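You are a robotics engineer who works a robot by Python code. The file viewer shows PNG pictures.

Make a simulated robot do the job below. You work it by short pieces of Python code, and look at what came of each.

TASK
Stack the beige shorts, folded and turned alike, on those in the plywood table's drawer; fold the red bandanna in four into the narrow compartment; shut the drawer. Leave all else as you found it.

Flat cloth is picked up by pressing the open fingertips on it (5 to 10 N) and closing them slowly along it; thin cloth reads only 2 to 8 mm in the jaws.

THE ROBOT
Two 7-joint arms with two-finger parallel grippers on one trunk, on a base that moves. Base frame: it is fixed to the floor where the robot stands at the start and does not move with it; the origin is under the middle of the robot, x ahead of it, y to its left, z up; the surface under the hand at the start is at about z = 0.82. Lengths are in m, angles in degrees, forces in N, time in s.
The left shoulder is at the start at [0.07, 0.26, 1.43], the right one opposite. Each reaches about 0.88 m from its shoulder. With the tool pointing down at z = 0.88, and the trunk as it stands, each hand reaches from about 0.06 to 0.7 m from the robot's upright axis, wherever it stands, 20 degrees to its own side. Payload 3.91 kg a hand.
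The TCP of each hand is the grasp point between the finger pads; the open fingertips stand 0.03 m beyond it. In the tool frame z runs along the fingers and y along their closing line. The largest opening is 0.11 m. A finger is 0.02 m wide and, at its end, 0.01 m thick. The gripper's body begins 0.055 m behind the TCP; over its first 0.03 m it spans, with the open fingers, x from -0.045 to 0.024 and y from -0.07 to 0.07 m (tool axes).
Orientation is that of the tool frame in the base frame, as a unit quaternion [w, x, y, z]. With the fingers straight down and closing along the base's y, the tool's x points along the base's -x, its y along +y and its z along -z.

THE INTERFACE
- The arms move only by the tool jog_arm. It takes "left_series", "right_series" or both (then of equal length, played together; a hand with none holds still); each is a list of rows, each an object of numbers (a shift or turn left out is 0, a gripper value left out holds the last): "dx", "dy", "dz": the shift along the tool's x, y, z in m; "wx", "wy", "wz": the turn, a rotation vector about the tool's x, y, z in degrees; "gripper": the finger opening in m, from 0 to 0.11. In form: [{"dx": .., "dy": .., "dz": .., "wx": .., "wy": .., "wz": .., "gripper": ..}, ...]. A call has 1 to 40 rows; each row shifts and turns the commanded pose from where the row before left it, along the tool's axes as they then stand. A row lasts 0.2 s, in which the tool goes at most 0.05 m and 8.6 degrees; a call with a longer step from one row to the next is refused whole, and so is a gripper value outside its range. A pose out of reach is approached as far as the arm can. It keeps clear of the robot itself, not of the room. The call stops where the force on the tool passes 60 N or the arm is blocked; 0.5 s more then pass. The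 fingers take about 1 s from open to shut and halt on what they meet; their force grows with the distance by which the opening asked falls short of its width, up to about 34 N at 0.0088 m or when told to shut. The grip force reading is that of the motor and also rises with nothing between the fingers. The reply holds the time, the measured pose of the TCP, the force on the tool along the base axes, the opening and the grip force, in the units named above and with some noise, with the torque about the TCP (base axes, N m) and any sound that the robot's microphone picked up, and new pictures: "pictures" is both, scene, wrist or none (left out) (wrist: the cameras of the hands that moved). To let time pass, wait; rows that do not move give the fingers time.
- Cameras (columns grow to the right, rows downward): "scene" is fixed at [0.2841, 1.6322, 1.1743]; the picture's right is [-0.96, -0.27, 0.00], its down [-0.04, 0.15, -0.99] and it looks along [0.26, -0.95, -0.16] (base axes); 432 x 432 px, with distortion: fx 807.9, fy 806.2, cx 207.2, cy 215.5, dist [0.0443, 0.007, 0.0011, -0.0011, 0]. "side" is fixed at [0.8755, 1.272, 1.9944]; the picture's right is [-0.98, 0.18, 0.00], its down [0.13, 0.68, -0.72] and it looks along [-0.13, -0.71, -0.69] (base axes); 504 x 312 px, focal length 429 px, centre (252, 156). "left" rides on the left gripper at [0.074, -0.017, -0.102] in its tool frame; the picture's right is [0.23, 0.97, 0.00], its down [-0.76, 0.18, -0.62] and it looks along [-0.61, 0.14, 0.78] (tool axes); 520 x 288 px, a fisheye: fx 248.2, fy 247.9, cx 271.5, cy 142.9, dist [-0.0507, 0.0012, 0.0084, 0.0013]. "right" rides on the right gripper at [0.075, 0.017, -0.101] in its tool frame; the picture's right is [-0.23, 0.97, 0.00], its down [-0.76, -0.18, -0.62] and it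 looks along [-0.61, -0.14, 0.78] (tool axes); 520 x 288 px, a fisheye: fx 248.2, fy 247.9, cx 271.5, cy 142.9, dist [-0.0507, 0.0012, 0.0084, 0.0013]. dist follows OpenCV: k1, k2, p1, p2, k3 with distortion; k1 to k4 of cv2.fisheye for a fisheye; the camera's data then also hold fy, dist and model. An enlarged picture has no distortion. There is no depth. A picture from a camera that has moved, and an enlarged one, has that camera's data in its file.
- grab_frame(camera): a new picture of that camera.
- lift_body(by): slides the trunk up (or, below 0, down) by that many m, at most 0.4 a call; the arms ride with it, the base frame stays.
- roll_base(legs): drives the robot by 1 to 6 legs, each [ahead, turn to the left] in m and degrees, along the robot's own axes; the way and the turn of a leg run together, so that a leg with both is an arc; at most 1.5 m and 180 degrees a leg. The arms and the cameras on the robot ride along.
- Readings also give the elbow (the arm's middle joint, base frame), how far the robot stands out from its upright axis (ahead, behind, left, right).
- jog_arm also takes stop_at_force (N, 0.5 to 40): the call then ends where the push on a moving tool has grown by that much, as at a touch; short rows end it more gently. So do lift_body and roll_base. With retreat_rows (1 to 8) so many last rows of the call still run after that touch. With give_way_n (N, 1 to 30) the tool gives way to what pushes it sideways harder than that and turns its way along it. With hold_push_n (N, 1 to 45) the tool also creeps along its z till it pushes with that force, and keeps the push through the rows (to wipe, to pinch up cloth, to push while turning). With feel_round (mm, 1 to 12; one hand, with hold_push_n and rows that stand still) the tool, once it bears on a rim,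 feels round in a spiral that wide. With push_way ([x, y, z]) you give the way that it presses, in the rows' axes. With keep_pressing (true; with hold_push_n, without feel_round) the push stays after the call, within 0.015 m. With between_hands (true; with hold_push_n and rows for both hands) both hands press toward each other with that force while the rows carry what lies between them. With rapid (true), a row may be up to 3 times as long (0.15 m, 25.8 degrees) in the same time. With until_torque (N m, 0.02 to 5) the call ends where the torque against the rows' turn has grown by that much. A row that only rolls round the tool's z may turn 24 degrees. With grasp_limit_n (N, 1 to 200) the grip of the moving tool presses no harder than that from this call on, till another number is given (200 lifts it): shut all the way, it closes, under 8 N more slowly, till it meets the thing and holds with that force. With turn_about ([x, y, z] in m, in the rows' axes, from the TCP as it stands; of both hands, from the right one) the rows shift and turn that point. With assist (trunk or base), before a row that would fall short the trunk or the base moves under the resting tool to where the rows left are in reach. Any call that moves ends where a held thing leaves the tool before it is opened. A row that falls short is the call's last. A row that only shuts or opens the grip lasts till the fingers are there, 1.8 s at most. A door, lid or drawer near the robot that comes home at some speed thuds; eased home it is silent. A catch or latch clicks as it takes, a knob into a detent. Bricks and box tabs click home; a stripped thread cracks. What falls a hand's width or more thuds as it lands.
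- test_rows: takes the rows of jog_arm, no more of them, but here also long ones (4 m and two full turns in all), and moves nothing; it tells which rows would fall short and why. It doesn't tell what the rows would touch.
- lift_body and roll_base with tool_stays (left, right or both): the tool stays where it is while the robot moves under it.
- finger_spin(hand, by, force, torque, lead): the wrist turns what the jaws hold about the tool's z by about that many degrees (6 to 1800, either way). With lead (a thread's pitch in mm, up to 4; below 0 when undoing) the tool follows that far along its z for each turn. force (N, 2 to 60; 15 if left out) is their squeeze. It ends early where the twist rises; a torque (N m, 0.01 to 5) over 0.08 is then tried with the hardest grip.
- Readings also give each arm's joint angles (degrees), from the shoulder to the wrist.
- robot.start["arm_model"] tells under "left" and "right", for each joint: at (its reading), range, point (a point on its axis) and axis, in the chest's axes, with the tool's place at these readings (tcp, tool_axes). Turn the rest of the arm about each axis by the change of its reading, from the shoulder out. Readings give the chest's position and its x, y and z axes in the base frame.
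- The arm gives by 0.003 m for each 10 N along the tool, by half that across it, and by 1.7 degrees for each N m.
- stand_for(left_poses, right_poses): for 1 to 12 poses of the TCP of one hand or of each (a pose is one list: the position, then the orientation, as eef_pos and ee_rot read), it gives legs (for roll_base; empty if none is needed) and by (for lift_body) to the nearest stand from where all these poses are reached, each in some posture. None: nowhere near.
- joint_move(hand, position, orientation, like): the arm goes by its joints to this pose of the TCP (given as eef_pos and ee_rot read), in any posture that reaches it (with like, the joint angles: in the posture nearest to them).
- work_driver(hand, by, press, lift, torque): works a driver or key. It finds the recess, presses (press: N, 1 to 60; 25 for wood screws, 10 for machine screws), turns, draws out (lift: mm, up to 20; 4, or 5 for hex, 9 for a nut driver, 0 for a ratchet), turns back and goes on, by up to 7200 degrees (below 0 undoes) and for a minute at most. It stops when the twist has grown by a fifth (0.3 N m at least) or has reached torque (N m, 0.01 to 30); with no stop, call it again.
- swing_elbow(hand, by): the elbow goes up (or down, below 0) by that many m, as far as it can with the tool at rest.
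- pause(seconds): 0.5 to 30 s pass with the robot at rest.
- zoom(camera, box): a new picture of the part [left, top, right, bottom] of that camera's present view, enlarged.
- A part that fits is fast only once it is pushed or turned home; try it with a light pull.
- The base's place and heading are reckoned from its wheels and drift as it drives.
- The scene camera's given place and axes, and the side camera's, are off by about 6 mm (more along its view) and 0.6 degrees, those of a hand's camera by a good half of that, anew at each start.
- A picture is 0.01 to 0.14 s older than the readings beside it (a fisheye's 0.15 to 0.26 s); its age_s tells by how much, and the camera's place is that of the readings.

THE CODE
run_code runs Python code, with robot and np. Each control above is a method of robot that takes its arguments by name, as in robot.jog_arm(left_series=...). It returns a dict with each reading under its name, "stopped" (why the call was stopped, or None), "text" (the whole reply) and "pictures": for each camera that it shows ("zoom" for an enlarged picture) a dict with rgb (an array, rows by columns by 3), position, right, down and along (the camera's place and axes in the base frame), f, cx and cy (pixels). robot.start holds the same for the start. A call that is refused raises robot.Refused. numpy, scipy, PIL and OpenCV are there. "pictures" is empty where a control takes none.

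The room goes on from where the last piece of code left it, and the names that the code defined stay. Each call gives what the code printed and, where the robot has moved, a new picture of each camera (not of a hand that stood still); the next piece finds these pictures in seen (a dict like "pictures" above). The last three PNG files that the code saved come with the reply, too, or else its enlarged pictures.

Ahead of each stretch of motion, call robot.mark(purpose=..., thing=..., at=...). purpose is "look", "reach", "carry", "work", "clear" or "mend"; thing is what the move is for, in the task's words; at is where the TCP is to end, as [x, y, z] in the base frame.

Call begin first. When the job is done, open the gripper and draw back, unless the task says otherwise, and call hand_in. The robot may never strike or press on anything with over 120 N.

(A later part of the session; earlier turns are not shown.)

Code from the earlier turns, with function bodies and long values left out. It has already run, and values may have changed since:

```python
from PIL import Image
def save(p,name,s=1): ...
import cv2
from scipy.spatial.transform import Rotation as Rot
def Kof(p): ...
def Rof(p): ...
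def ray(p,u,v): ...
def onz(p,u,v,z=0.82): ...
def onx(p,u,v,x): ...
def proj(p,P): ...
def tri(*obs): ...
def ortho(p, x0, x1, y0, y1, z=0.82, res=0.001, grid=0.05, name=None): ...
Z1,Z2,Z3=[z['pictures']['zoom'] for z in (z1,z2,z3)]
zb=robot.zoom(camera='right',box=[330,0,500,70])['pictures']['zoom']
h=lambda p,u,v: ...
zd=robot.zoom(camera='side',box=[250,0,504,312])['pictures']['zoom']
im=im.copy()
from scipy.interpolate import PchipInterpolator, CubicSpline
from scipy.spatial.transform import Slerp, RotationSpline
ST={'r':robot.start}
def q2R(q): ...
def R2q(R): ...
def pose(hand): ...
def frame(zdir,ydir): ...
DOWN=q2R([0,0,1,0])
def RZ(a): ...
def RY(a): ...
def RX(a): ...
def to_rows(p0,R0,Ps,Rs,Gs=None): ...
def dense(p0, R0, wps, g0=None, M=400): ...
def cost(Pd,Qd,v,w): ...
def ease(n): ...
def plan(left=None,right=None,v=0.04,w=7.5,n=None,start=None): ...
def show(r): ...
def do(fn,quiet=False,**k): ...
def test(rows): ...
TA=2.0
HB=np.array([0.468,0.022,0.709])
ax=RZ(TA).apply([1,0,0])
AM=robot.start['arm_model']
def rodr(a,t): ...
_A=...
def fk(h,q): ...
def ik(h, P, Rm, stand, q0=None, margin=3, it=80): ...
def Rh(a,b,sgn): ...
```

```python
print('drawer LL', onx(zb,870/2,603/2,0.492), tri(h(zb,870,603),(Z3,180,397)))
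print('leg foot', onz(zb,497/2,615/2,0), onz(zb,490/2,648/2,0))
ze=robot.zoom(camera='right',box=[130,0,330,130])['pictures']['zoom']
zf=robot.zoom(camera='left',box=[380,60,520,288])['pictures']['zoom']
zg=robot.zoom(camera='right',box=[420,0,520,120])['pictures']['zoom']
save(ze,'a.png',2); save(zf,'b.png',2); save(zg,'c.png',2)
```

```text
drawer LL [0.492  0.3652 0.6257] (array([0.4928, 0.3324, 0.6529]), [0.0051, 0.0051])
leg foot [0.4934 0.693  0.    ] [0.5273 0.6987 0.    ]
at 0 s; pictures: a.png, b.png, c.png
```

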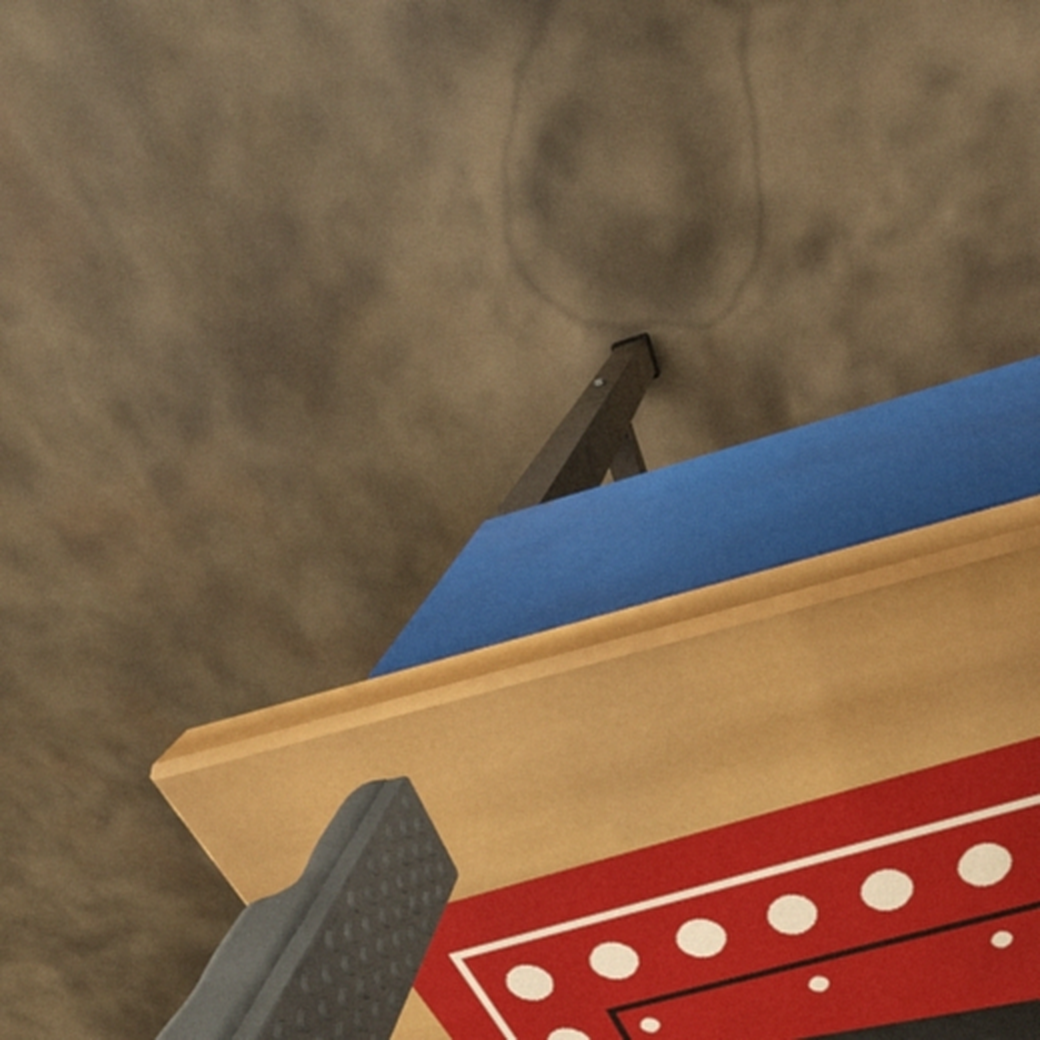

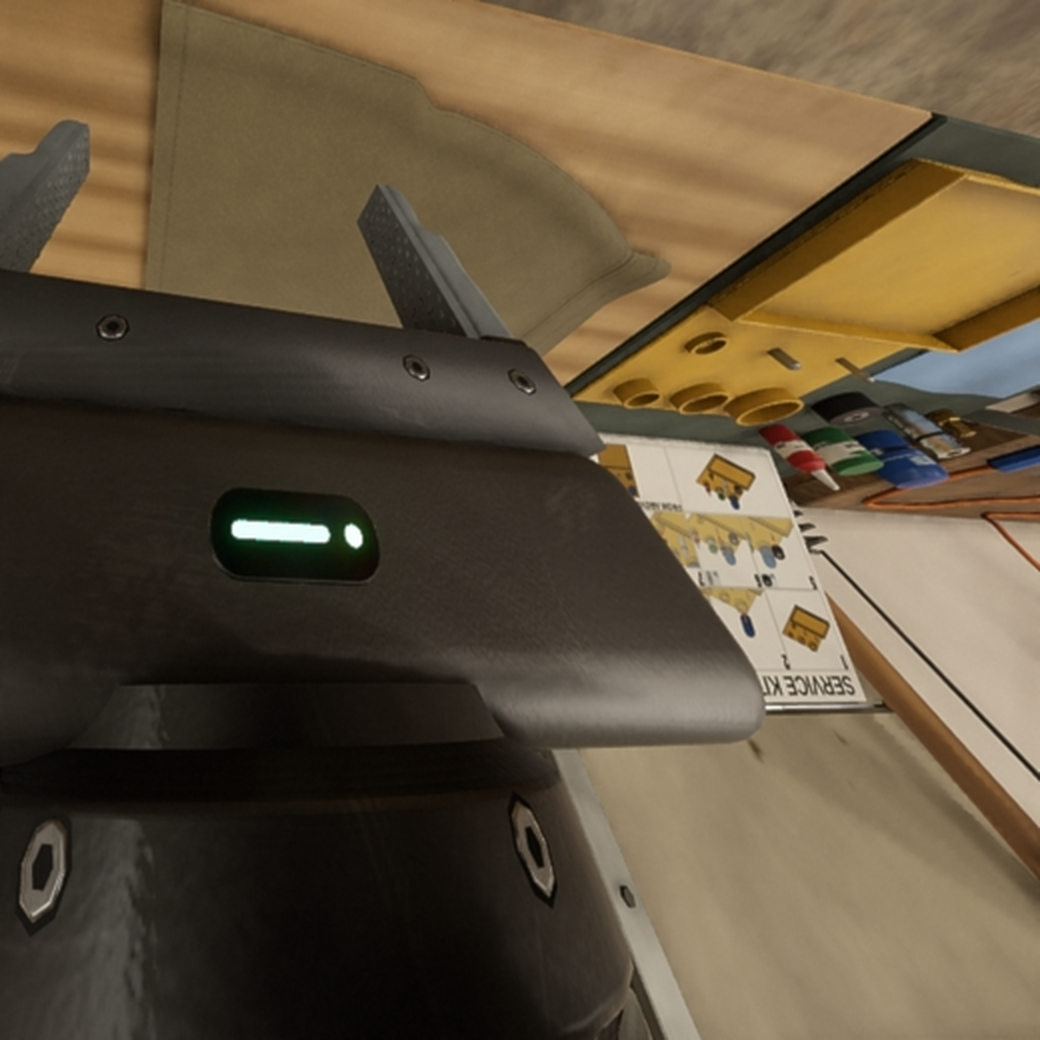

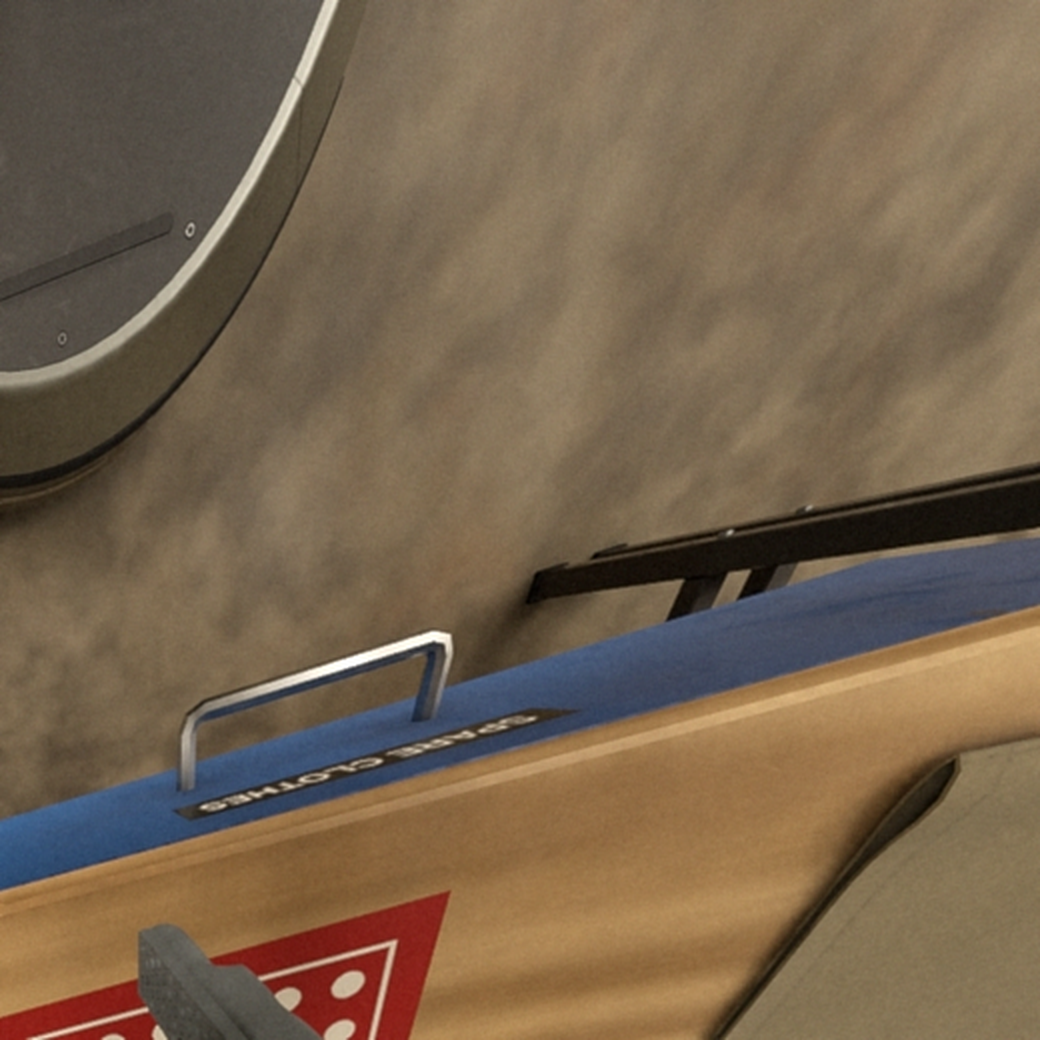

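```python
for n,uv in dict(traycorner=(918,160),ring=(765,408),red=(775,432),green=(825,440),blue=(880,445),dark=(850,408),sign=(770,447),signL=(600,437),cloth=(875,375),brass=(950,425),pin=(795,366)).items(): print(n,onz(zf,uv[0]/2,uv[1]/2,0.825))
for sx in (0.1,0.2,0.29):
  for cz in (1.28,1.18):
    for a,b,sgn in ((50,0,-1),(50,-20,-1),(50,0,1),(50,-20,1)):
        q=None; out=[]
        for d in (-0.0,0.1,0.2,0.3,0.4):
            q,e,an,J=ik('right',HB-ax*d,Rh(a,b,sgn),(sx,0.47,2,cz),q); out.append((round(e,3),round(an)))
            if d==0: q0=q.copy()
        print(sx,cz,a,b,sgn,[float(o[0]) for o in out],q0.round(0),q.round(0))
for cz in (1.25,1.2,1.15):
  for tilt in (15,25,35):
    print(cz,tilt,[ (round(ik(hd,P,RY(-tilt)*DOWN,(0.29,0.47,2,cz))[1],3)) for hd,P in (('right',[1.13,0.24,0.85]),('left',[1.01,0.62,0.85]))])
```

```text
traycorner [0.503 0.755 0.825]
ring [0.8283 1.0591 0.825 ]
red [0.8825 1.155  0.825 ]
green [0.8861 1.2629 0.825 ]
blue [0.8799 1.3711 0.825 ]
dark [0.8012 1.1762 0.825 ]
sign [0.9256 1.2061 0.825 ]
signL [0.9572 0.9071 0.825 ]
cloth [0.7311 1.1034 0.825 ]
brass [0.8057 1.3855 0.825 ]
pin [0.7386 0.9813 0.825 ]
0.1 1.28 50 0 -1 [0.0, 0.0, 0.0, 0.0, 0.0] [-17.  56. -45.  95.  26. -17. -34.] [-56.  43. -52.  74.  67.  19. -31.]
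0.1 1.28 50 -20 -1 [0.0, 0.0, 0.0, 0.0, 0.0] [  40.   46. -144.   91.   77.  -63.  -18.] [-52.  37. -58.  76.  81.  -1. -38.]
0.1 1.28 50 0 1 [0.0, 0.0, 0.0, 0.0, 0.0] [ 13. -10.  99.  86. -81. -51.  68.] [-44.  -3.  79.  69. -81.   8.  66.]
0.1 1.28 50 -20 1 [0.0, 0.0, 0.0, 0.0, 0.0] [ -8. -18.  59.  98. -29. -29.  64.] [-46. -16.  73.  83. -56.  15.  71.]
0.1 1.18 50 0 -1 [0.0, 0.0, 0.0, 0.0, 0.0] [-38.  43.   5. 115.  -7. -26. -44.] [-62.  -6.  66.  98. -65.  19. -89.]
0.1 1.18 50 -20 -1 [0.0, 0.004, 0.033, 0.063, 0.094] [  65.   43. -144.  116.  -81.  -99.  125.] [  19.   44. -144.  106.  -62. -112.  128.]
0.1 1.18 50 0 1 [0.0, 0.02, 0.055, 0.087, 0.114] [  26.  -13.   81.  111.   79. -112.  -68.] [  16.    7.  144.   98.   22. -112.  -73.]
0.1 1.18 50 -20 1 [0.0, 0.0, 0.0, 0.0, 0.0] [-13. -16.  52. 118. -32. -44.  80.] [-62. -19.  63. 106. -45.  15.  91.]
0.2 1.28 50 0 -1 [0.0, 0.0, 0.0, 0.0, 0.0] [-33.  56. -42.  99.  37. -11. -39.] [-60.  28. -40.  51.  69.  39. -22.]
0.2 1.28 50 -20 -1 [0.0, 0.014, 0.04, 0.065, 0.031] [  42.   36. -144.   98.  -76. -107.  132.] [ -27.   12. -139.   19.  -81. -112.  169.]
0.2 1.28 50 0 1 [0.0, 0.017, 0.046, 0.071, 0.029] [  30.   -5.  116.   95.   66. -112.  -92.] [ -27.   24.  144.   17.   81. -112. -139.]
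0.2 1.28 50 -20 1 [0.0, 0.0, 0.0, 0.0, 0.0] [-23. -18.  56. 103. -33. -20.  74.] [-56.  -8.  62.  65. -53.  35.  67.]
0.2 1.18 50 0 -1 [0.0, 0.0, 0.0, 0.0, 0.002] [-51.  23.  25. 120. -22. -18. -56.] [ -63.   -4.   73.   76.  -81.   26. -109.]
0.2 1.18 50 -20 -1 [0.004, 0.034, 0.063, 0.094, 0.096] [  55.   50. -144.  123.  -64. -112.  109.] [ -36.    9. -137.    5.  -81. -112.  169.]
0.2 1.18 50 0 1 [0.02, 0.055, 0.087, 0.114, 0.093] [  53.   -2.  141.  119.   -0. -112.  -51.] [ -35.   30.  144.    5.   81. -112. -139.]
0.2 1.18 50 -20 1 [0.0, 0.0, 0.0, 0.0, 0.0] [-45.   5.  22. 124.  -2. -31.  98.] [-63. -17.  72.  88. -59.  28.  79.]
0.29 1.28 50 0 -1 [0.0, 0.0, 0.0, 0.0, 0.0] [-51.  47. -26.  99.  34.  -0. -47.] [-54.  13.  -3.  19.  47.  82. -31.]
0.29 1.28 50 -20 -1 [0.012, 0.038, 0.063, 0.035, 0.0] [  34.   37. -144.   99.  -62. -112.  122.] [ -34.   11. -143.   18.  -64. -109.  159.]
0.29 1.28 50 0 1 [0.014, 0.043, 0.068, 0.032, 0.025] [  34.    2.  144.   99.   18. -112.  -71.] [ -35.   24.  144.   12.   81. -112. -145.]
0.29 1.28 50 -20 1 [0.0, 0.0, 0.0, 0.0, 0.0] [-40. -13.  46. 103. -26.  -8.  83.] [-62.   3.  41.  43. -39.  62.  72.]
0.29 1.18 50 0 -1 [0.0, 0.0, 0.0, 0.0, 0.043] [-53.   4.  46. 119. -44.  -8. -66.] [ -63.    0.   71.   56.  -81.   30. -124.]
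0.29 1.18 50 -20 -1 [0.031, 0.061, 0.091, 0.101, 0.057] [  48.   51. -144.  125.  -59. -112.  106.] [ -42.    7. -136.    5.  -81. -112.  169.]
0.29 1.18 50 0 1 [0.052, 0.084, 0.112, 0.098, 0.059] [  46.   -0.  144.  119.    5. -112.  -58.] [ -42.   28.  144.    5.   81. -112. -142.]
0.29 1.18 50 -20 1 [0.0, 0.0, 0.0, 0.0, 0.0] [-63.  23.   0. 124.  29. -19. 104.] [-63.  -8.  80.  59. -79.  35.  56.]
1.25 15 [np.float64(0.049), np.float64(0.0)]
1.25 25 [np.float64(0.03), np.float64(0.0)]
1.25 35 [np.float64(0.005), np.float64(0.0)]
1.2 15 [np.float64(0.04), np.float64(0.0)]
1.2 25 [np.float64(0.013), np.float64(0.0)]
1.2 35 [np.float64(0.0), np.float64(0.0)]
1.15 15 [np.float64(0.031), np.float64(0.0)]
1.15 25 [np.float64(0.002), np.float64(0.0)]
1.15 35 [np.float64(0.0), np.float64(0.0)]
at 0 s; pictures: none, as the robot has not moved
```

```python
def zoom(cam,box): return robot.zoom(camera=cam,box=[int(round(b)) for b in box])['pictures']['zoom']
REF={'sideA':zoom('side',[100,85,230,165]),'sideB':zoom('side',[170,85,300,165]),'sideC':zoom('side',[240,232,370,312]),'leftA':zoom('left',[20,0,180,160]),'leftB':zoom('left',[180,0,340,160])}
robot.mark(purpose='reach',thing='drawer handle',at=[0.468,0.022,0.709])
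r=do('roll_base',legs=[[0.03,80],[0.44,0],[0.03,-78]])
```

```text
t 9.7 stopped None | base [0.1148, 0.4726, 1.2] chest z 1.4299
  left [0.6765, 0.7164, 0.9845] [0.0, -0.01, 1.0, 0.0] F [-0.1, 0.1, -0.1] gap 0.11 gf 0.1 elb [0.383, 0.703, 1.109] q [27.3, -6.6, 11.7, 81.4, -33.5, -110.5, 24.4]
  right [0.622, 0.3097, 0.9329] [0.0, -0.009, 1.0, 0.0] F [-0.2, 0.1, 0.1] gap 0.11 gf 0.0 elb [0.321, 0.247, 1.074] q [15.3, -3.6, -9.0, 89.0, -4.3, -104.8, 13.8]
at 10 s; pictures: scene, right, left, side, 034_zoom.png, 035_zoom.png, 036_zoom.png
```

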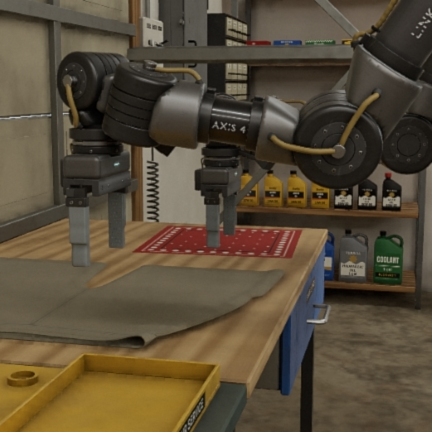

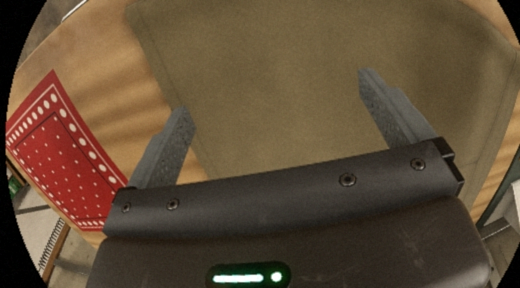

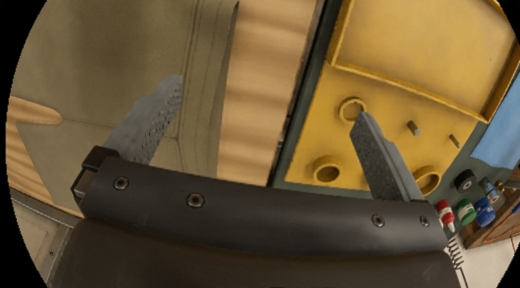

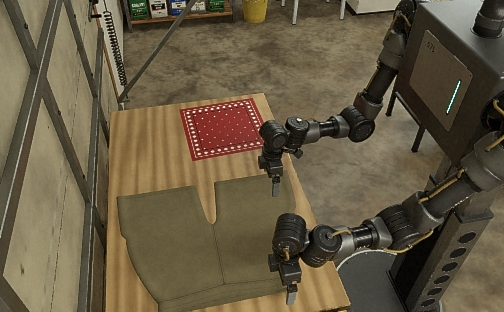

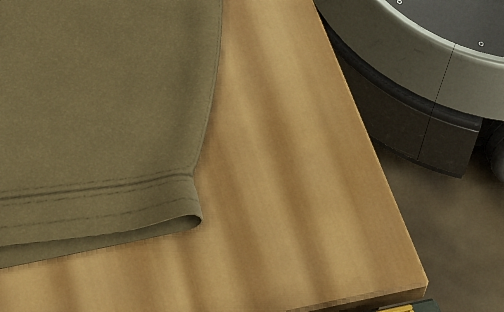

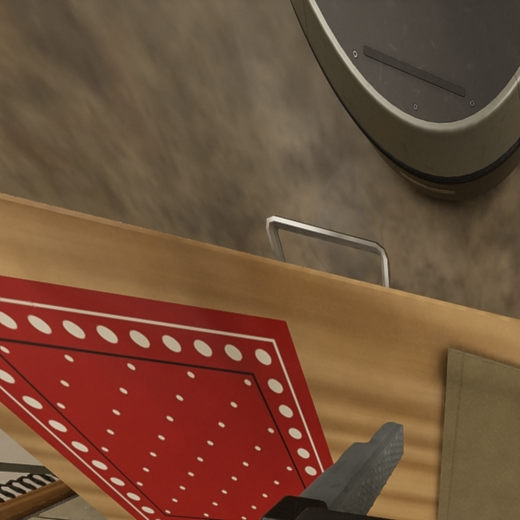

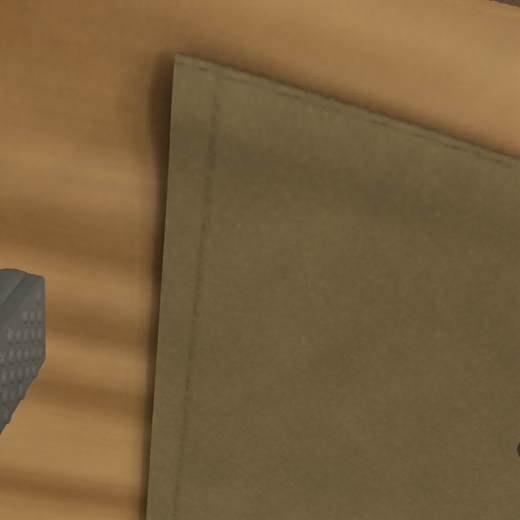

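```python
S1=dict(seen)
ra=zoom('right',[0,0,160,160]); la=zoom('left',[120,0,330,200])
save(ra,'a.png',2); save(la,'b.png',2)
print('handle corners from left cam start', onz(REF['leftA'],271,220,0.709), onz(REF['leftA'],384,250,0.709), onz(REF['leftA'],287,321))
print('from right cam start', onz(zb,129/2,768/2,0.709), onz(zb,394/2,692/2,0.709))
a=ortho(S1['right'],0.4,1.0,-0.35,0.85,res=0.00125); b=ortho(S1['left'],0.4,1.0,-0.35,0.85,res=0.00125)
Image.fromarray(np.vstack([a,b])).save('c.png')
```

```text
handle corners from left cam start [ 0.4715 -0.0361  0.709 ] [0.4672 0.0812 0.709 ] [0.5422 0.0297 0.82  ]
from right cam start [ 0.4657 -0.0355  0.709 ] [0.4643 0.0773 0.709 ]
at 10 s; pictures: a.png, b.png, c.png
```

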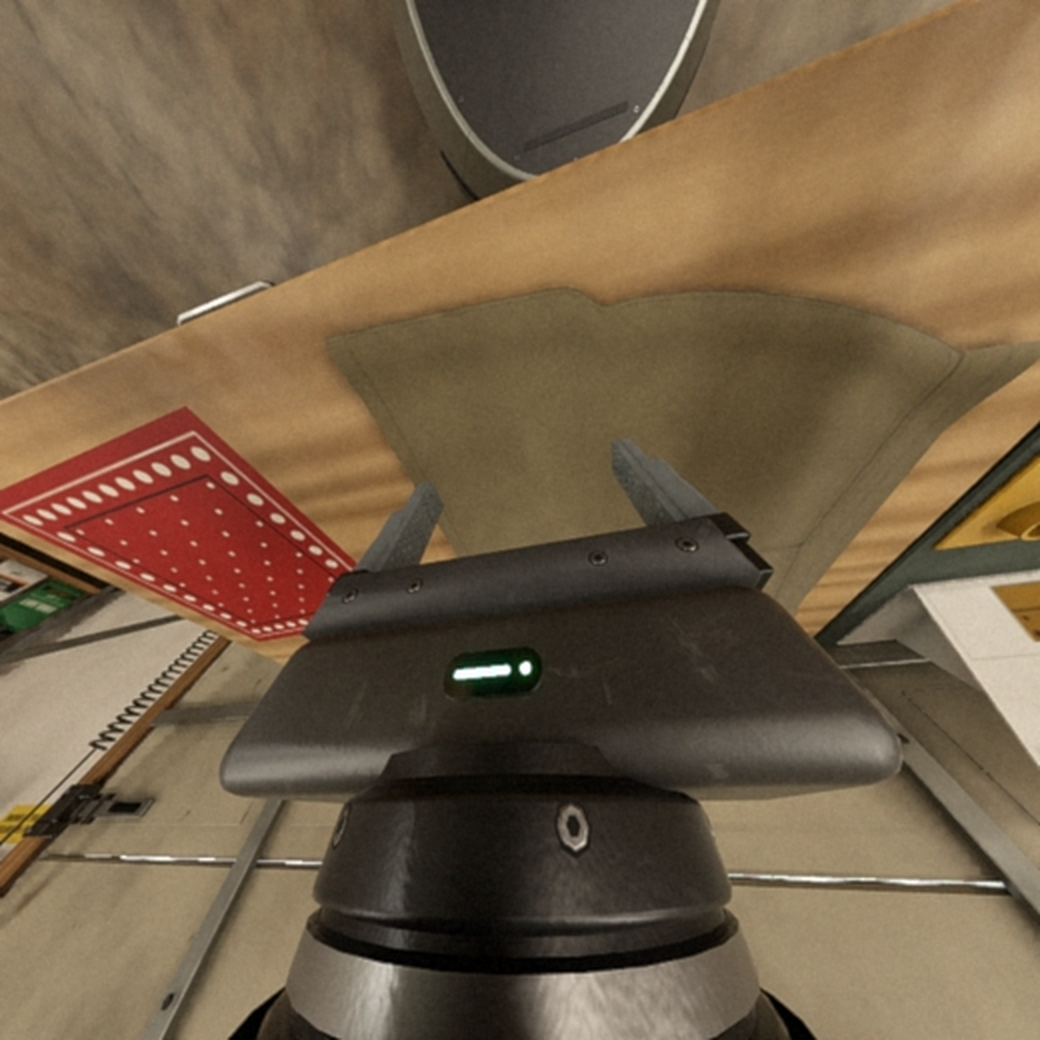

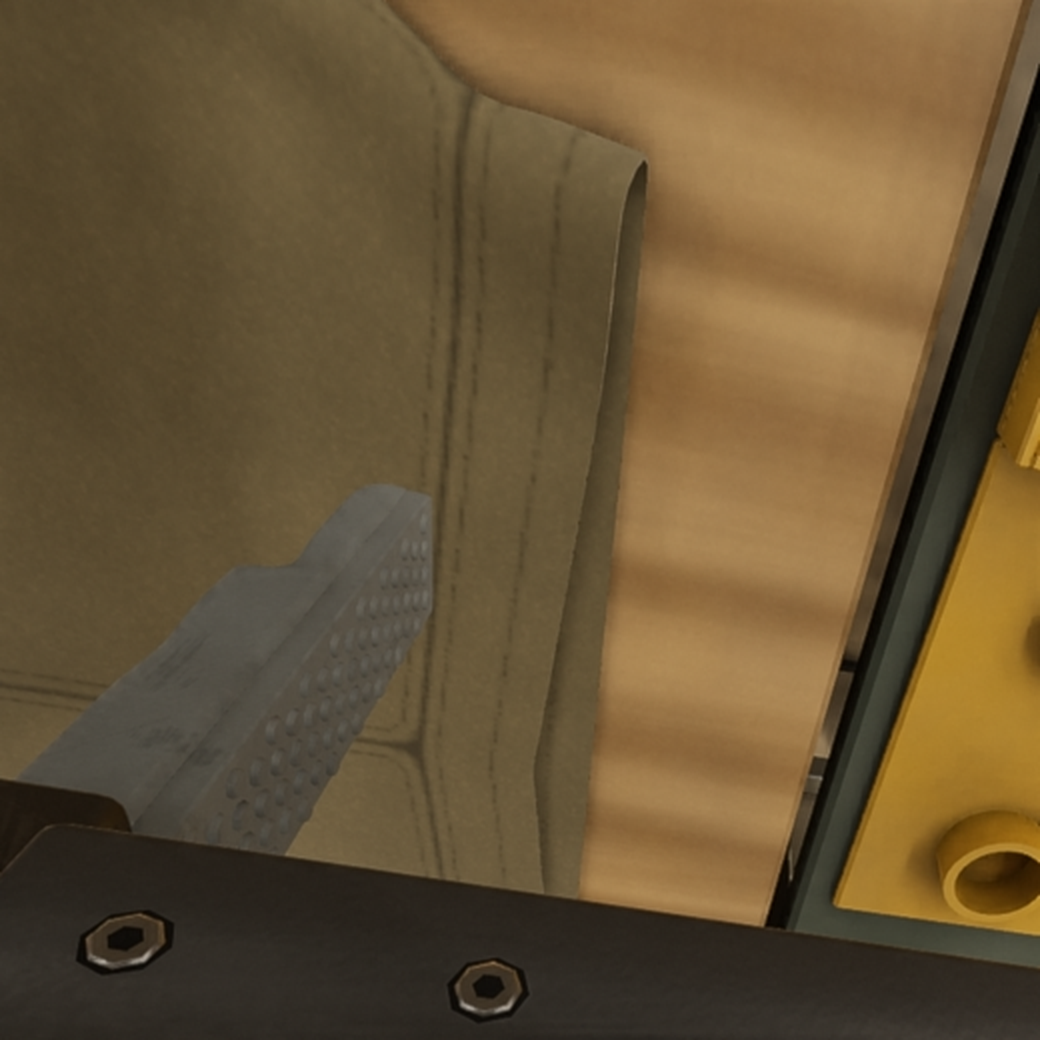

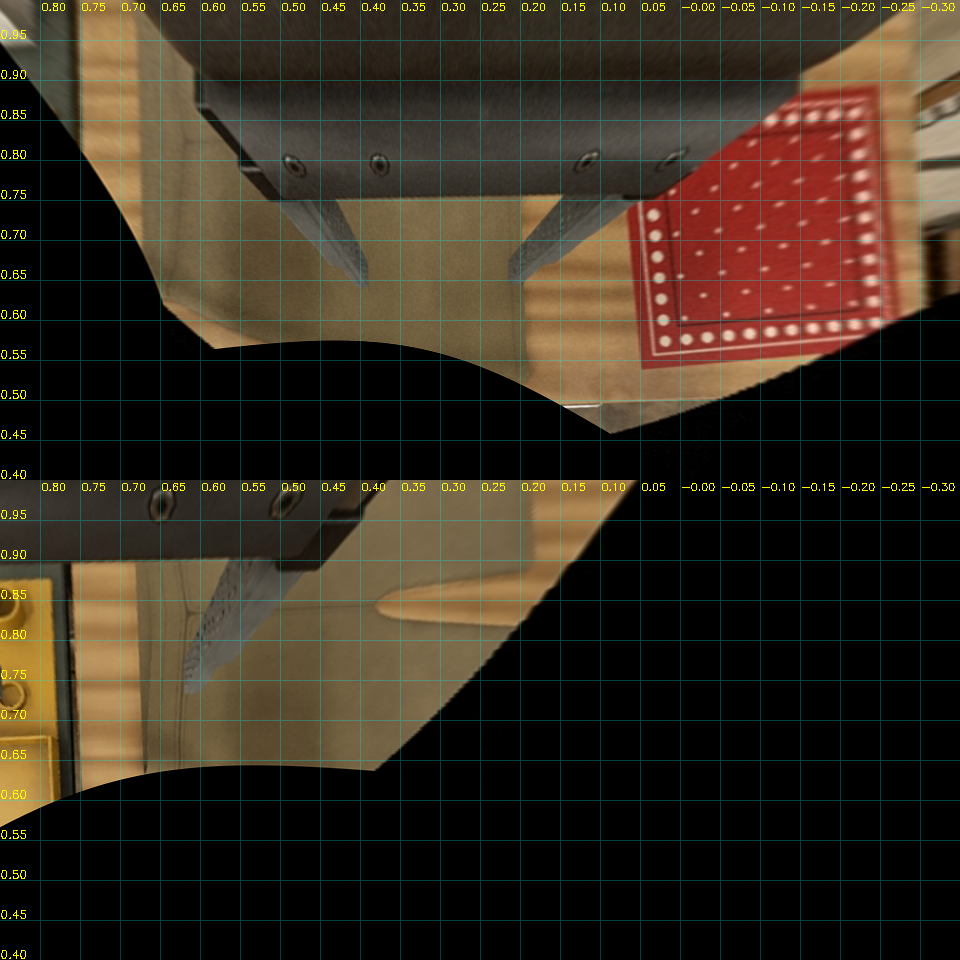

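```python
print(onz(ra,181/2,319/2,0.711), onz(ra,268/2,284/2,0.711), onz(ra,187/2,407/2))
HB=np.array([0.466,0.036,0.709]); st=(0.115,0.4726,1.2)
for cz in (1.33,1.28,1.23):
    for a in (60,70,80):
        q=None; out=[]
        for d in (0.0,0.1,0.2,0.3,0.4,0.45):
            Rg=Rh(a,0,-1); q,e,an,J=ik('right',HB-ax*d-Rg.apply([0,0,0.012]),Rg,st+(cz,),q); out.append(round(float(e),3))
            if d==0: q0=q.copy()
        print(cz,a,out,q0.round(0),q.round(0))
```

```text
[ 0.468 -0.011  0.711] [0.4649 0.0979 0.711 ] [0.5399 0.0489 0.82  ]
1.33 60 [0.0, 0.0, 0.0, 0.0, 0.0, 0.0] [ -1.  50. -82.  76.  56. -10. -24.] [-45.  13.  -8.  22.  56.  77. -25.]
1.33 70 [0.0, 0.0, 0.0, 0.0, 0.0, 0.0] [   8.   42. -108.   58.   77.  -15.  -11.] [-38.  15.   5.  10.   6.  98. -68.]
1.33 80 [0.0, 0.0, 0.0, 0.0, 0.005, 0.032] [  0.  31. -92.  34.  81.  -2.  -3.] [-45.  14.   9.  25.  -0.  97. -74.]
1.28 60 [0.0, 0.0, 0.0, 0.0, 0.0, 0.0] [ -3.  57. -79.  90.  56. -14. -30.] [-53.  21. -33.  36.  80.  52.  -9.]
1.28 70 [0.0, 0.0, 0.0, 0.0, 0.0, 0.0] [  12.   50. -112.   76.   81.  -18.  -20.] [-48.  11.   5.  27.  58.  90. -20.]
1.28 80 [0.0, 0.0, 0.0, 0.0, 0.0, 0.0] [ -0.  44. -91.  63.  81.  -3. -19.] [-39.  12.  16.  12.  28. 110. -45.]
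1.23 60 [0.0, 0.0, 0.0, 0.0, 0.0, 0.002] [-10.  63. -69. 103.  53. -16. -36.] [-63.  31. -43.  58.  81.  39. -19.]
1.23 70 [0.0, 0.0, 0.0, 0.0, 0.0, 0.0] [  13.   57. -110.   91.   81.  -17.  -30.] [-57.  15. -11.  41.  79.  73.  -7.]
1.23 80 [0.064, 0.099, 0.097, 0.098, 0.088, 0.072] [  47.   28. -144.   83.  -81. -112.  146.] [ -29.   12. -144.    5.  -61. -112.  169.]
at 10 s; pictures: none, as the robot has not moved
```

```python
HB=np.array([0.466,0.043,0.709])
robot.mark(purpose='reach',thing='drawer handle',at=list(HB))
r=do('lift_body',by=-0.19,tool_stays='both')
Rg=Rh(62,0,-1); zt=Rg.apply([0,0,1])
p0,R0=pose('right'); sl=Slerp([0,1],Rot.concatenate([R0,Rg]))
wps=[([0.47,0.17,0.925],sl(0.45),0.08),([0.375,0.07,0.83],sl(0.85),0.05),(HB-zt*0.085,Rg,0.038)]
rows=plan(right=wps); print(len(rows['right_series']))
test(rows)
Ps=[w[0] for w in wps]+[HB-zt*0.012-ax*d for d in (0,0.1,0.2,0.3,0.35,0.4,0.45)]; Rs=[w[1] for w in wps]+[Rg]*7
test({'right_series':to_rows(p0,R0,Ps,Rs)})
```

```text
t 10.1 stopped None | base [0.1148, 0.4726, 1.2] chest z 1.4299
  left [0.6763, 0.7165, 0.9846] [0.0, -0.01, 1.0, 0.0] F [-0.2, 0.0, -0.1] gap 0.11 gf 0.0 elb [0.382, 0.703, 1.109] q [27.3, -6.6, 11.6, 81.4, -33.5, -110.5, 24.4]
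  right [0.6222, 0.3096, 0.933] [0.0, -0.01, 1.0, 0.0] F [-0.1, 0.2, 0.2] gap 0.11 gf 0.2 elb [0.321, 0.247, 1.074] q [15.4, -3.6, -9.0, 89.0, -4.3, -104.8, 13.8]
  > left hand out of reach, approached as far as the arm can: row 1
16
right hand would fall short: row 13, 14, 15, 16 (row 13: joint 3, 5, 6 at its end (1 is at the shoulder); short by 0.021 m and 5.0 degrees; another posture of the arm reaches the last pose; with assist the robot looks for a place from which the rows are in reach)
right hand would fall short: row 2, 8, 9, 10 (row 2: the arm can't take that pose from this posture; short by 0.163 m and 41.0 degrees; the last pose is in reach with the trunk moved by -0.15 m; with assist the robot looks for a place from which the rows are in reach)
at 10 s; pictures: scene, side
```

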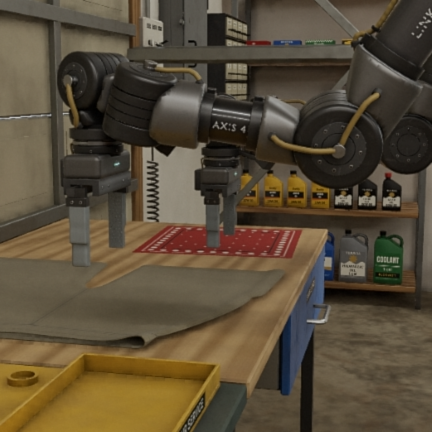

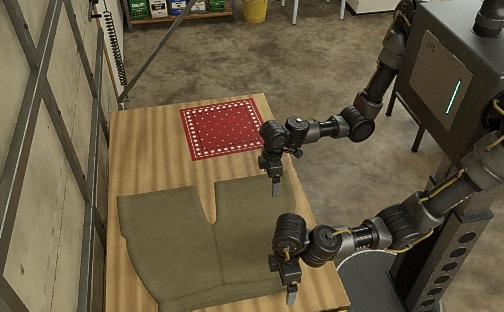

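```python
def track(h,Ps,Rs,stands,q0):
    q=np.array(q0,float); out=[]
    for P,R,s in zip(Ps,Rs,stands):
        q,e,an,J=ik(h,P,R,s,q,margin=1); out.append((q.copy(),e,an,J))
    return out
p0,R0=pose('right'); pre=HB-zt*0.085
RL=RZ(0)*RY(-35)*DOWN
for mid in ([0.55,0.24,0.96],):
  for f in (0.0,0.3):
    Rm=RZ(90*f)*DOWN; Rm=RY(-35)*Rm
    wr=[(mid,Rm,0.085),(pre+[0,0,0.19],Rg,0.038)]
    rows=plan(right=wr,left=[([0.76,0.68,0.985],RL)]); print(len(rows['right_series'])); test(rows)
    Ps=[w[0] for w in wr]+[HB-zt*0.012-ax*d+[0,0,0.19] for d in (0,0.1,0.2,0.3,0.35,0.4,0.45)]; Rs=[w[1] for w in wr]+[Rg]*7
    test({'right_series':to_rows(p0,R0,Ps,Rs)})
q=ik('left',[0.76,0.68,0.985],RL,st+(1.43,),ST['r']['left_joint angles'])[0]
for o in track('left',[[0.76,0.68,0.985]]*5,[RL]*5,[st+(z,) for z in np.linspace(1.43,1.24,5)],q): print(o[0].round(0),round(o[1],4),o[3][3])
```

```text
19
every row is in reach
every row is in reach
17
every row is in reach
every row is in reach
[ 26.  11. -23.  83. -21. -69.  43.] 0.0 [0.3696 0.7992 1.108 ]
[ 27.   8. -15.  89. -28. -77.  43.] 0.0001 [0.3753 0.7816 1.0609]
[ 28.   3.  -7.  93. -34. -86.  40.] 0.0001 [0.386  0.7515 1.0171]
[ 31.  -3.   1.  97. -38. -94.  36.] 0.0001 [0.4017 0.717  0.9804]
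[  35.   -8.    6.  100.  -39. -102.   31.] 0.0001 [0.4212 0.688  0.9511]
at 10 s; pictures: scene, side
```

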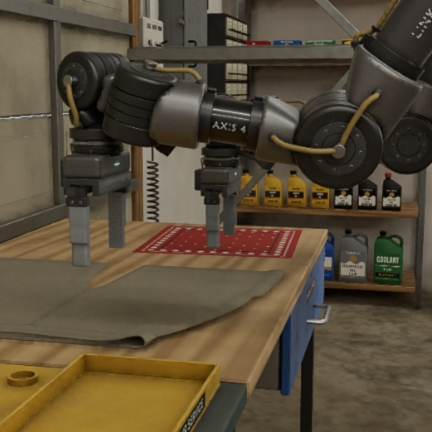

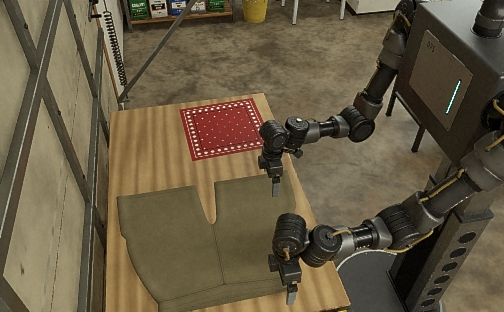

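```python
robot.mark(purpose='reach',thing='drawer handle',at=list(HB))
r=do('jog_arm',**rows)
if r['stopped'] is None and np.linalg.norm(pose('right')[0]-(pre+[0,0,0.19]))<0.01:
    r=do('lift_body',by=-0.19,tool_stays='left')
    rb=zoom('right',[150,0,390,200]); save(rb,'a.png',2)
```

```text
t 14.3 stopped None | base [0.1148, 0.4726, 1.2] chest z 1.4298
  left [0.76, 0.6796, 0.9853] [0.298, -0.001, 0.954, 0.0] F [0.2, 0.0, -0.2] gap 0.11 gf 0.1 elb [0.368, 0.794, 1.104] q [25.5, 10.0, -21.6, 83.5, -18.7, -70.1, 39.9]
  right [0.3902, 0.0405, 0.9388] [-0.37, 0.615, -0.597, 0.358] F [-0.5, 0.5, 0.1] gap 0.037 gf 0.0 elb [0.159, -0.114, 1.245] q [-13.9, 64.8, -79.8, 108.0, 69.3, -12.1, -41.6]
  > left joints allow a turn about the tool's z of: [330.0, -110.0]
  > right joints allow a turn about the tool's z of: [210.0, -130.0]
t 17.7 stopped None | base [0.1148, 0.4726, 1.2] chest z 1.2402
  left [0.7603, 0.6795, 0.9859] [0.299, -0.001, 0.954, 0.0] F [0.1, 0.1, -0.2] gap 0.11 gf 0.1 elb [0.421, 0.695, 0.948] q [34.4, -7.2, 3.4, 101.1, -32.5, -102.2, 27.6]
  right [0.3905, 0.0404, 0.7492] [-0.371, 0.616, -0.596, 0.358] F [-0.8, 0.6, 0.4] gap 0.037 gf 0.1 elb [0.163, -0.115, 1.056] q [-12.4, 64.9, -81.9, 108.0, 70.2, -12.4, -41.4]
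at 18 s; pictures: scene, right, left, side, a.png
```

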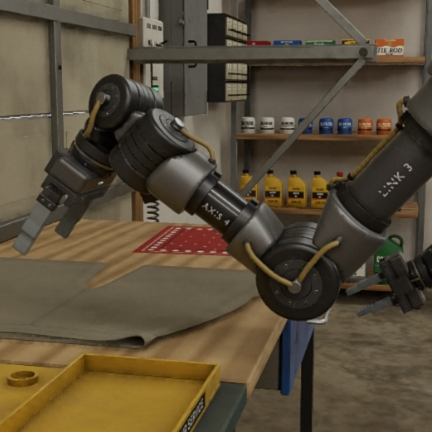

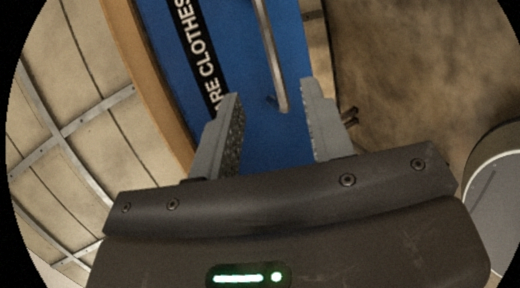

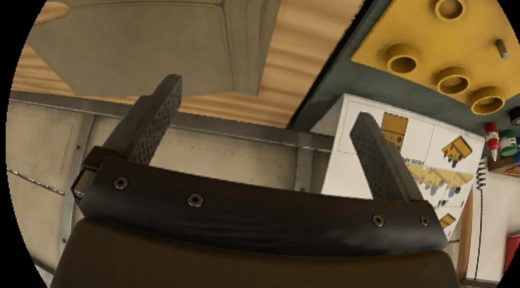

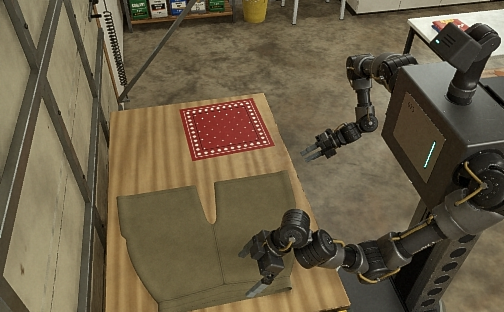

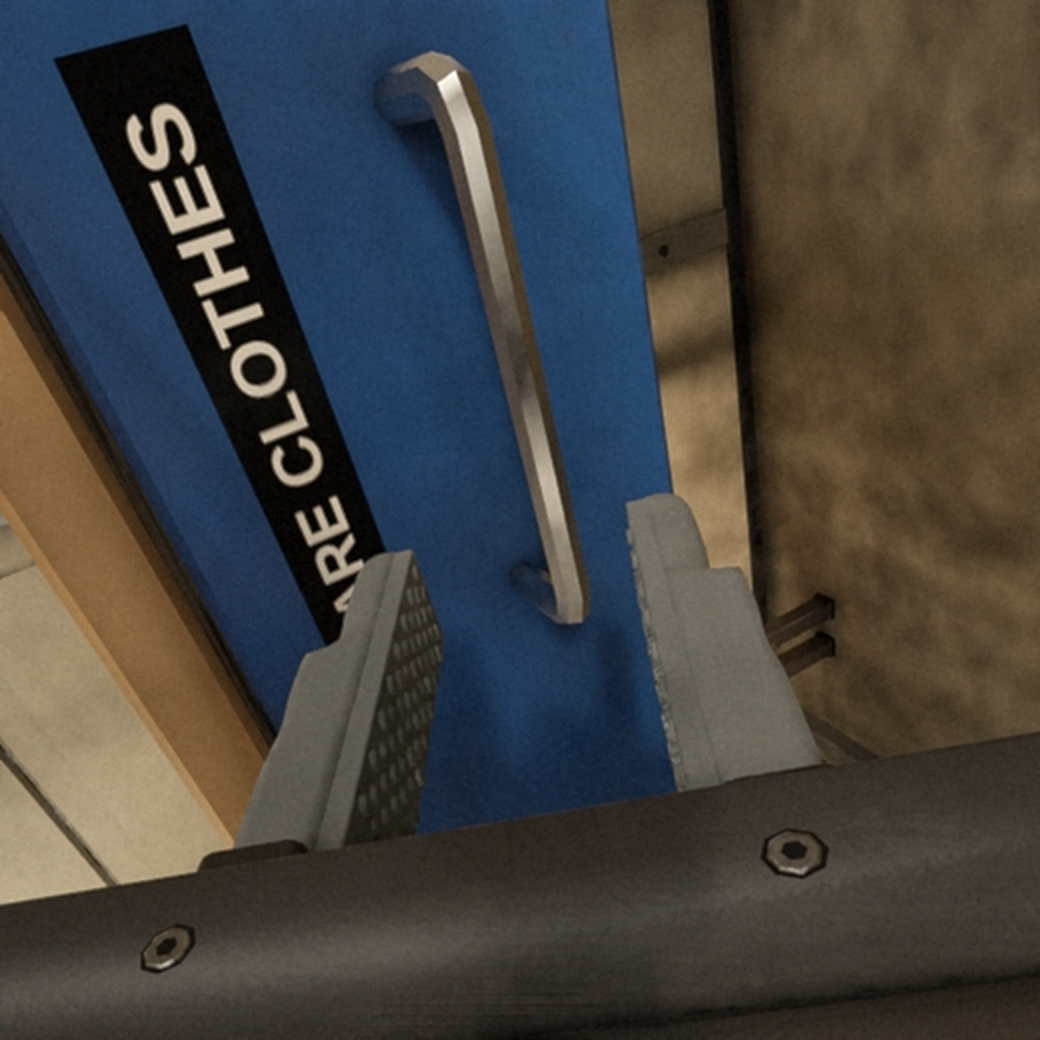

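```python
S2=dict(seen)
c1=tri(h(rb,448,85),h(ra,183,322)); c2=tri(h(rb,569,606),h(ra,266,287)); print(c1,c2)
for x in (0.464,0.468,0.472): print(x,onx(rb,448/2,85/2,x),onx(rb,569/2,606/2,x-0.004))
print('posts',onx(rb,398/2,100/2,0.505),onx(rb,525/2,577/2,0.501))
p,R=pose('right')
for s in (1,-1):
    for xx in (0.01,-0.01): print(proj(rb,p+R.apply([xx,s*0.0185,0.03]))*2)
print('left leg', onz(rb,828/2,604/2,0))
ortho(S2['left'],0.7,1.3,0.1,0.85,res=0.001,name='a.png');
```

```text
(array([ 0.4688, -0.0279,  0.7016]), [0.0047, 0.0047]) (array([0.4663, 0.0847, 0.7028]), [0.0039, 0.0039])
0.464 [ 0.464  -0.0314  0.7075] [0.46   0.0759 0.708 ]
0.468 [ 0.468  -0.0313  0.7057] [0.464  0.0787 0.7062]
0.472 [ 0.472  -0.0311  0.704 ] [0.468  0.0814 0.7045]
posts [ 0.505  -0.0301  0.7017] [0.501  0.0876 0.7019]
[[618.1392 529.335 ]]
[[635.7844 626.9905]]
[[411.0224 573.964 ]]
[[443.9352 664.9624]]
left leg [1.1047 0.7262 0.    ]
at 18 s; pictures: a.png
```

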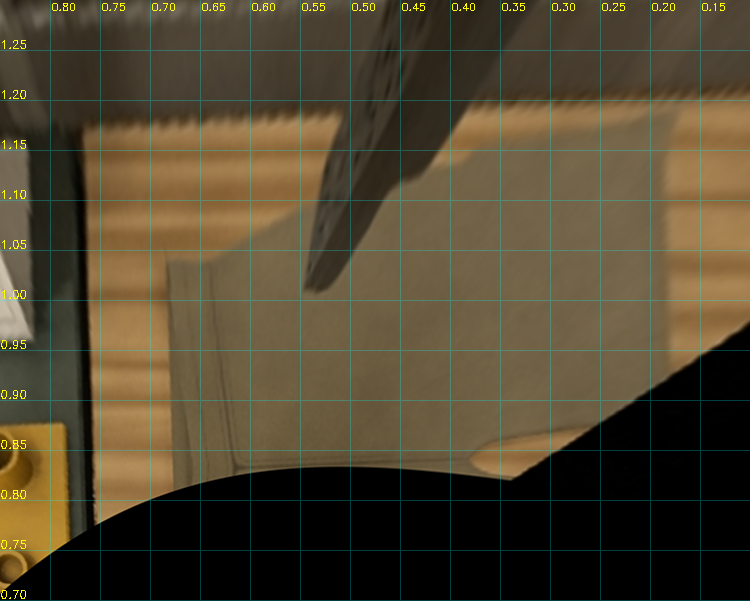

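```python
HB=np.array([0.467,0.030,0.706])
robot.mark(purpose='reach',thing='drawer handle',at=list(HB-zt*0.012))
rows=plan(right=[(HB-zt*0.04,Rg),(HB-zt*0.012,Rg)],v=0.022)
rows['right_series']+= [{'gripper':0.0}]
r=do('jog_arm',**rows)
```

```text
t 19.6 stopped None | base [0.1148, 0.4726, 1.2] chest z 1.2403
  left [0.76, 0.6797, 0.985] [0.299, -0.001, 0.954, 0.0] F [0.1, 0.2, -0.2] gap 0.11 gf 0.0 elb [0.42, 0.696, 0.948] q [34.3, -7.1, 3.3, 101.1, -32.5, -102.1, 27.7]
  right [0.4567, 0.0297, 0.7119] [-0.372, 0.615, -0.596, 0.359] F [-0.2, 0.3, 3.6] gap 0.0096 gf 34.2 elb [0.189, -0.102, 1.033] q [-4.5, 61.4, -78.3, 96.9, 58.5, -13.9, -32.7]
  > right joints allow a turn about the tool's z of: [210.0, -140.0]
at 20 s; pictures: scene, right, side
```

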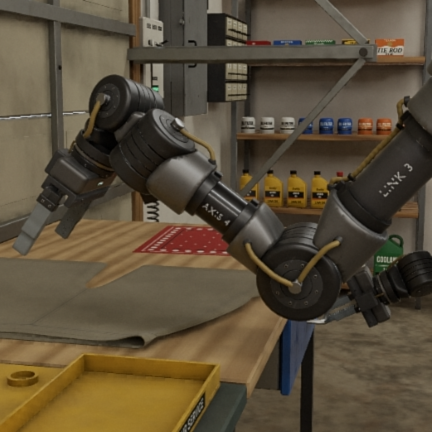

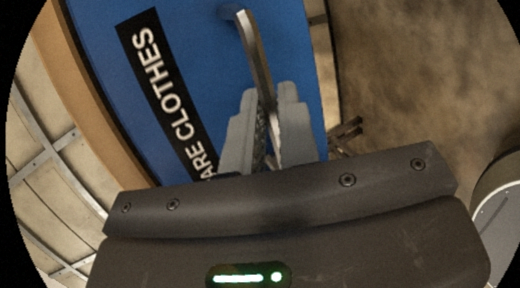

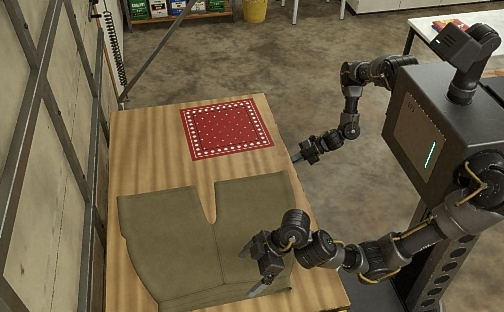

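```python
p,R=pose('right'); G0=p.copy()
robot.mark(purpose='work',thing='drawer',at=list(p-ax*0.24))
rows=plan(right=[(p-ax*0.24,R)],v=0.02)
r=do('jog_arm',give_way_n=8,**rows)
```

```text
t 22.9 stopped None | base [0.1148, 0.4726, 1.2] chest z 1.2403
  left [0.7604, 0.6799, 0.9849] [0.299, -0.001, 0.954, 0.0] F [0.0, 0.0, -0.3] gap 0.11 gf 0.0 elb [0.42, 0.696, 0.948] q [34.4, -7.1, 3.4, 101.1, -32.5, -102.1, 27.6]
  right [0.217, 0.0207, 0.7119] [-0.372, 0.616, -0.595, 0.359] F [2.7, 1.9, 1.1] gap 0.0096 gf 34.2 elb [0.068, -0.078, 1.035] q [-33.7, 54.8, -80.3, 87.4, 84.9, 4.3, -32.9]
  > right joints allow a turn about the tool's z of: [210.0, -130.0]
at 23 s; pictures: scene, right, side
```

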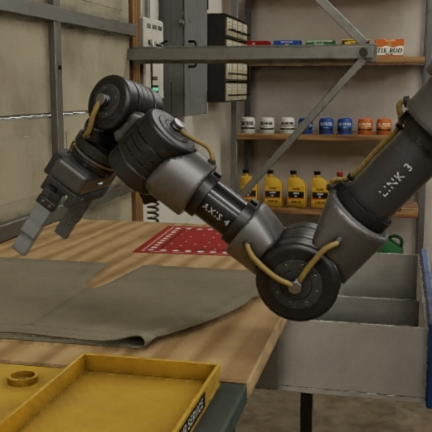

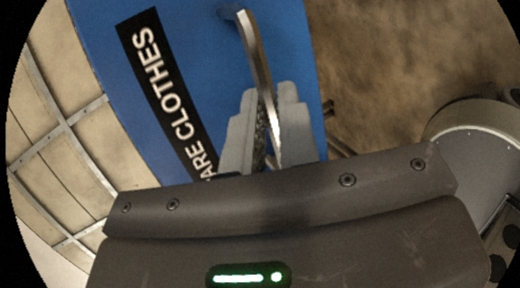

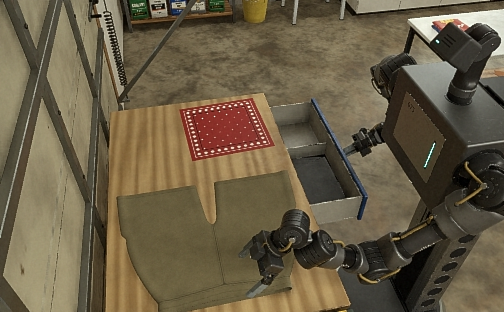

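```python
sd=zoom('side',[255,90,385,235]); save(sd,'a.png',2.5)
p,R=pose('right')
test(plan(right=[(p-ax*0.2,R)],v=0.02));
```

```text
every row is in reach
at 23 s; pictures: scene, side, a.png
```

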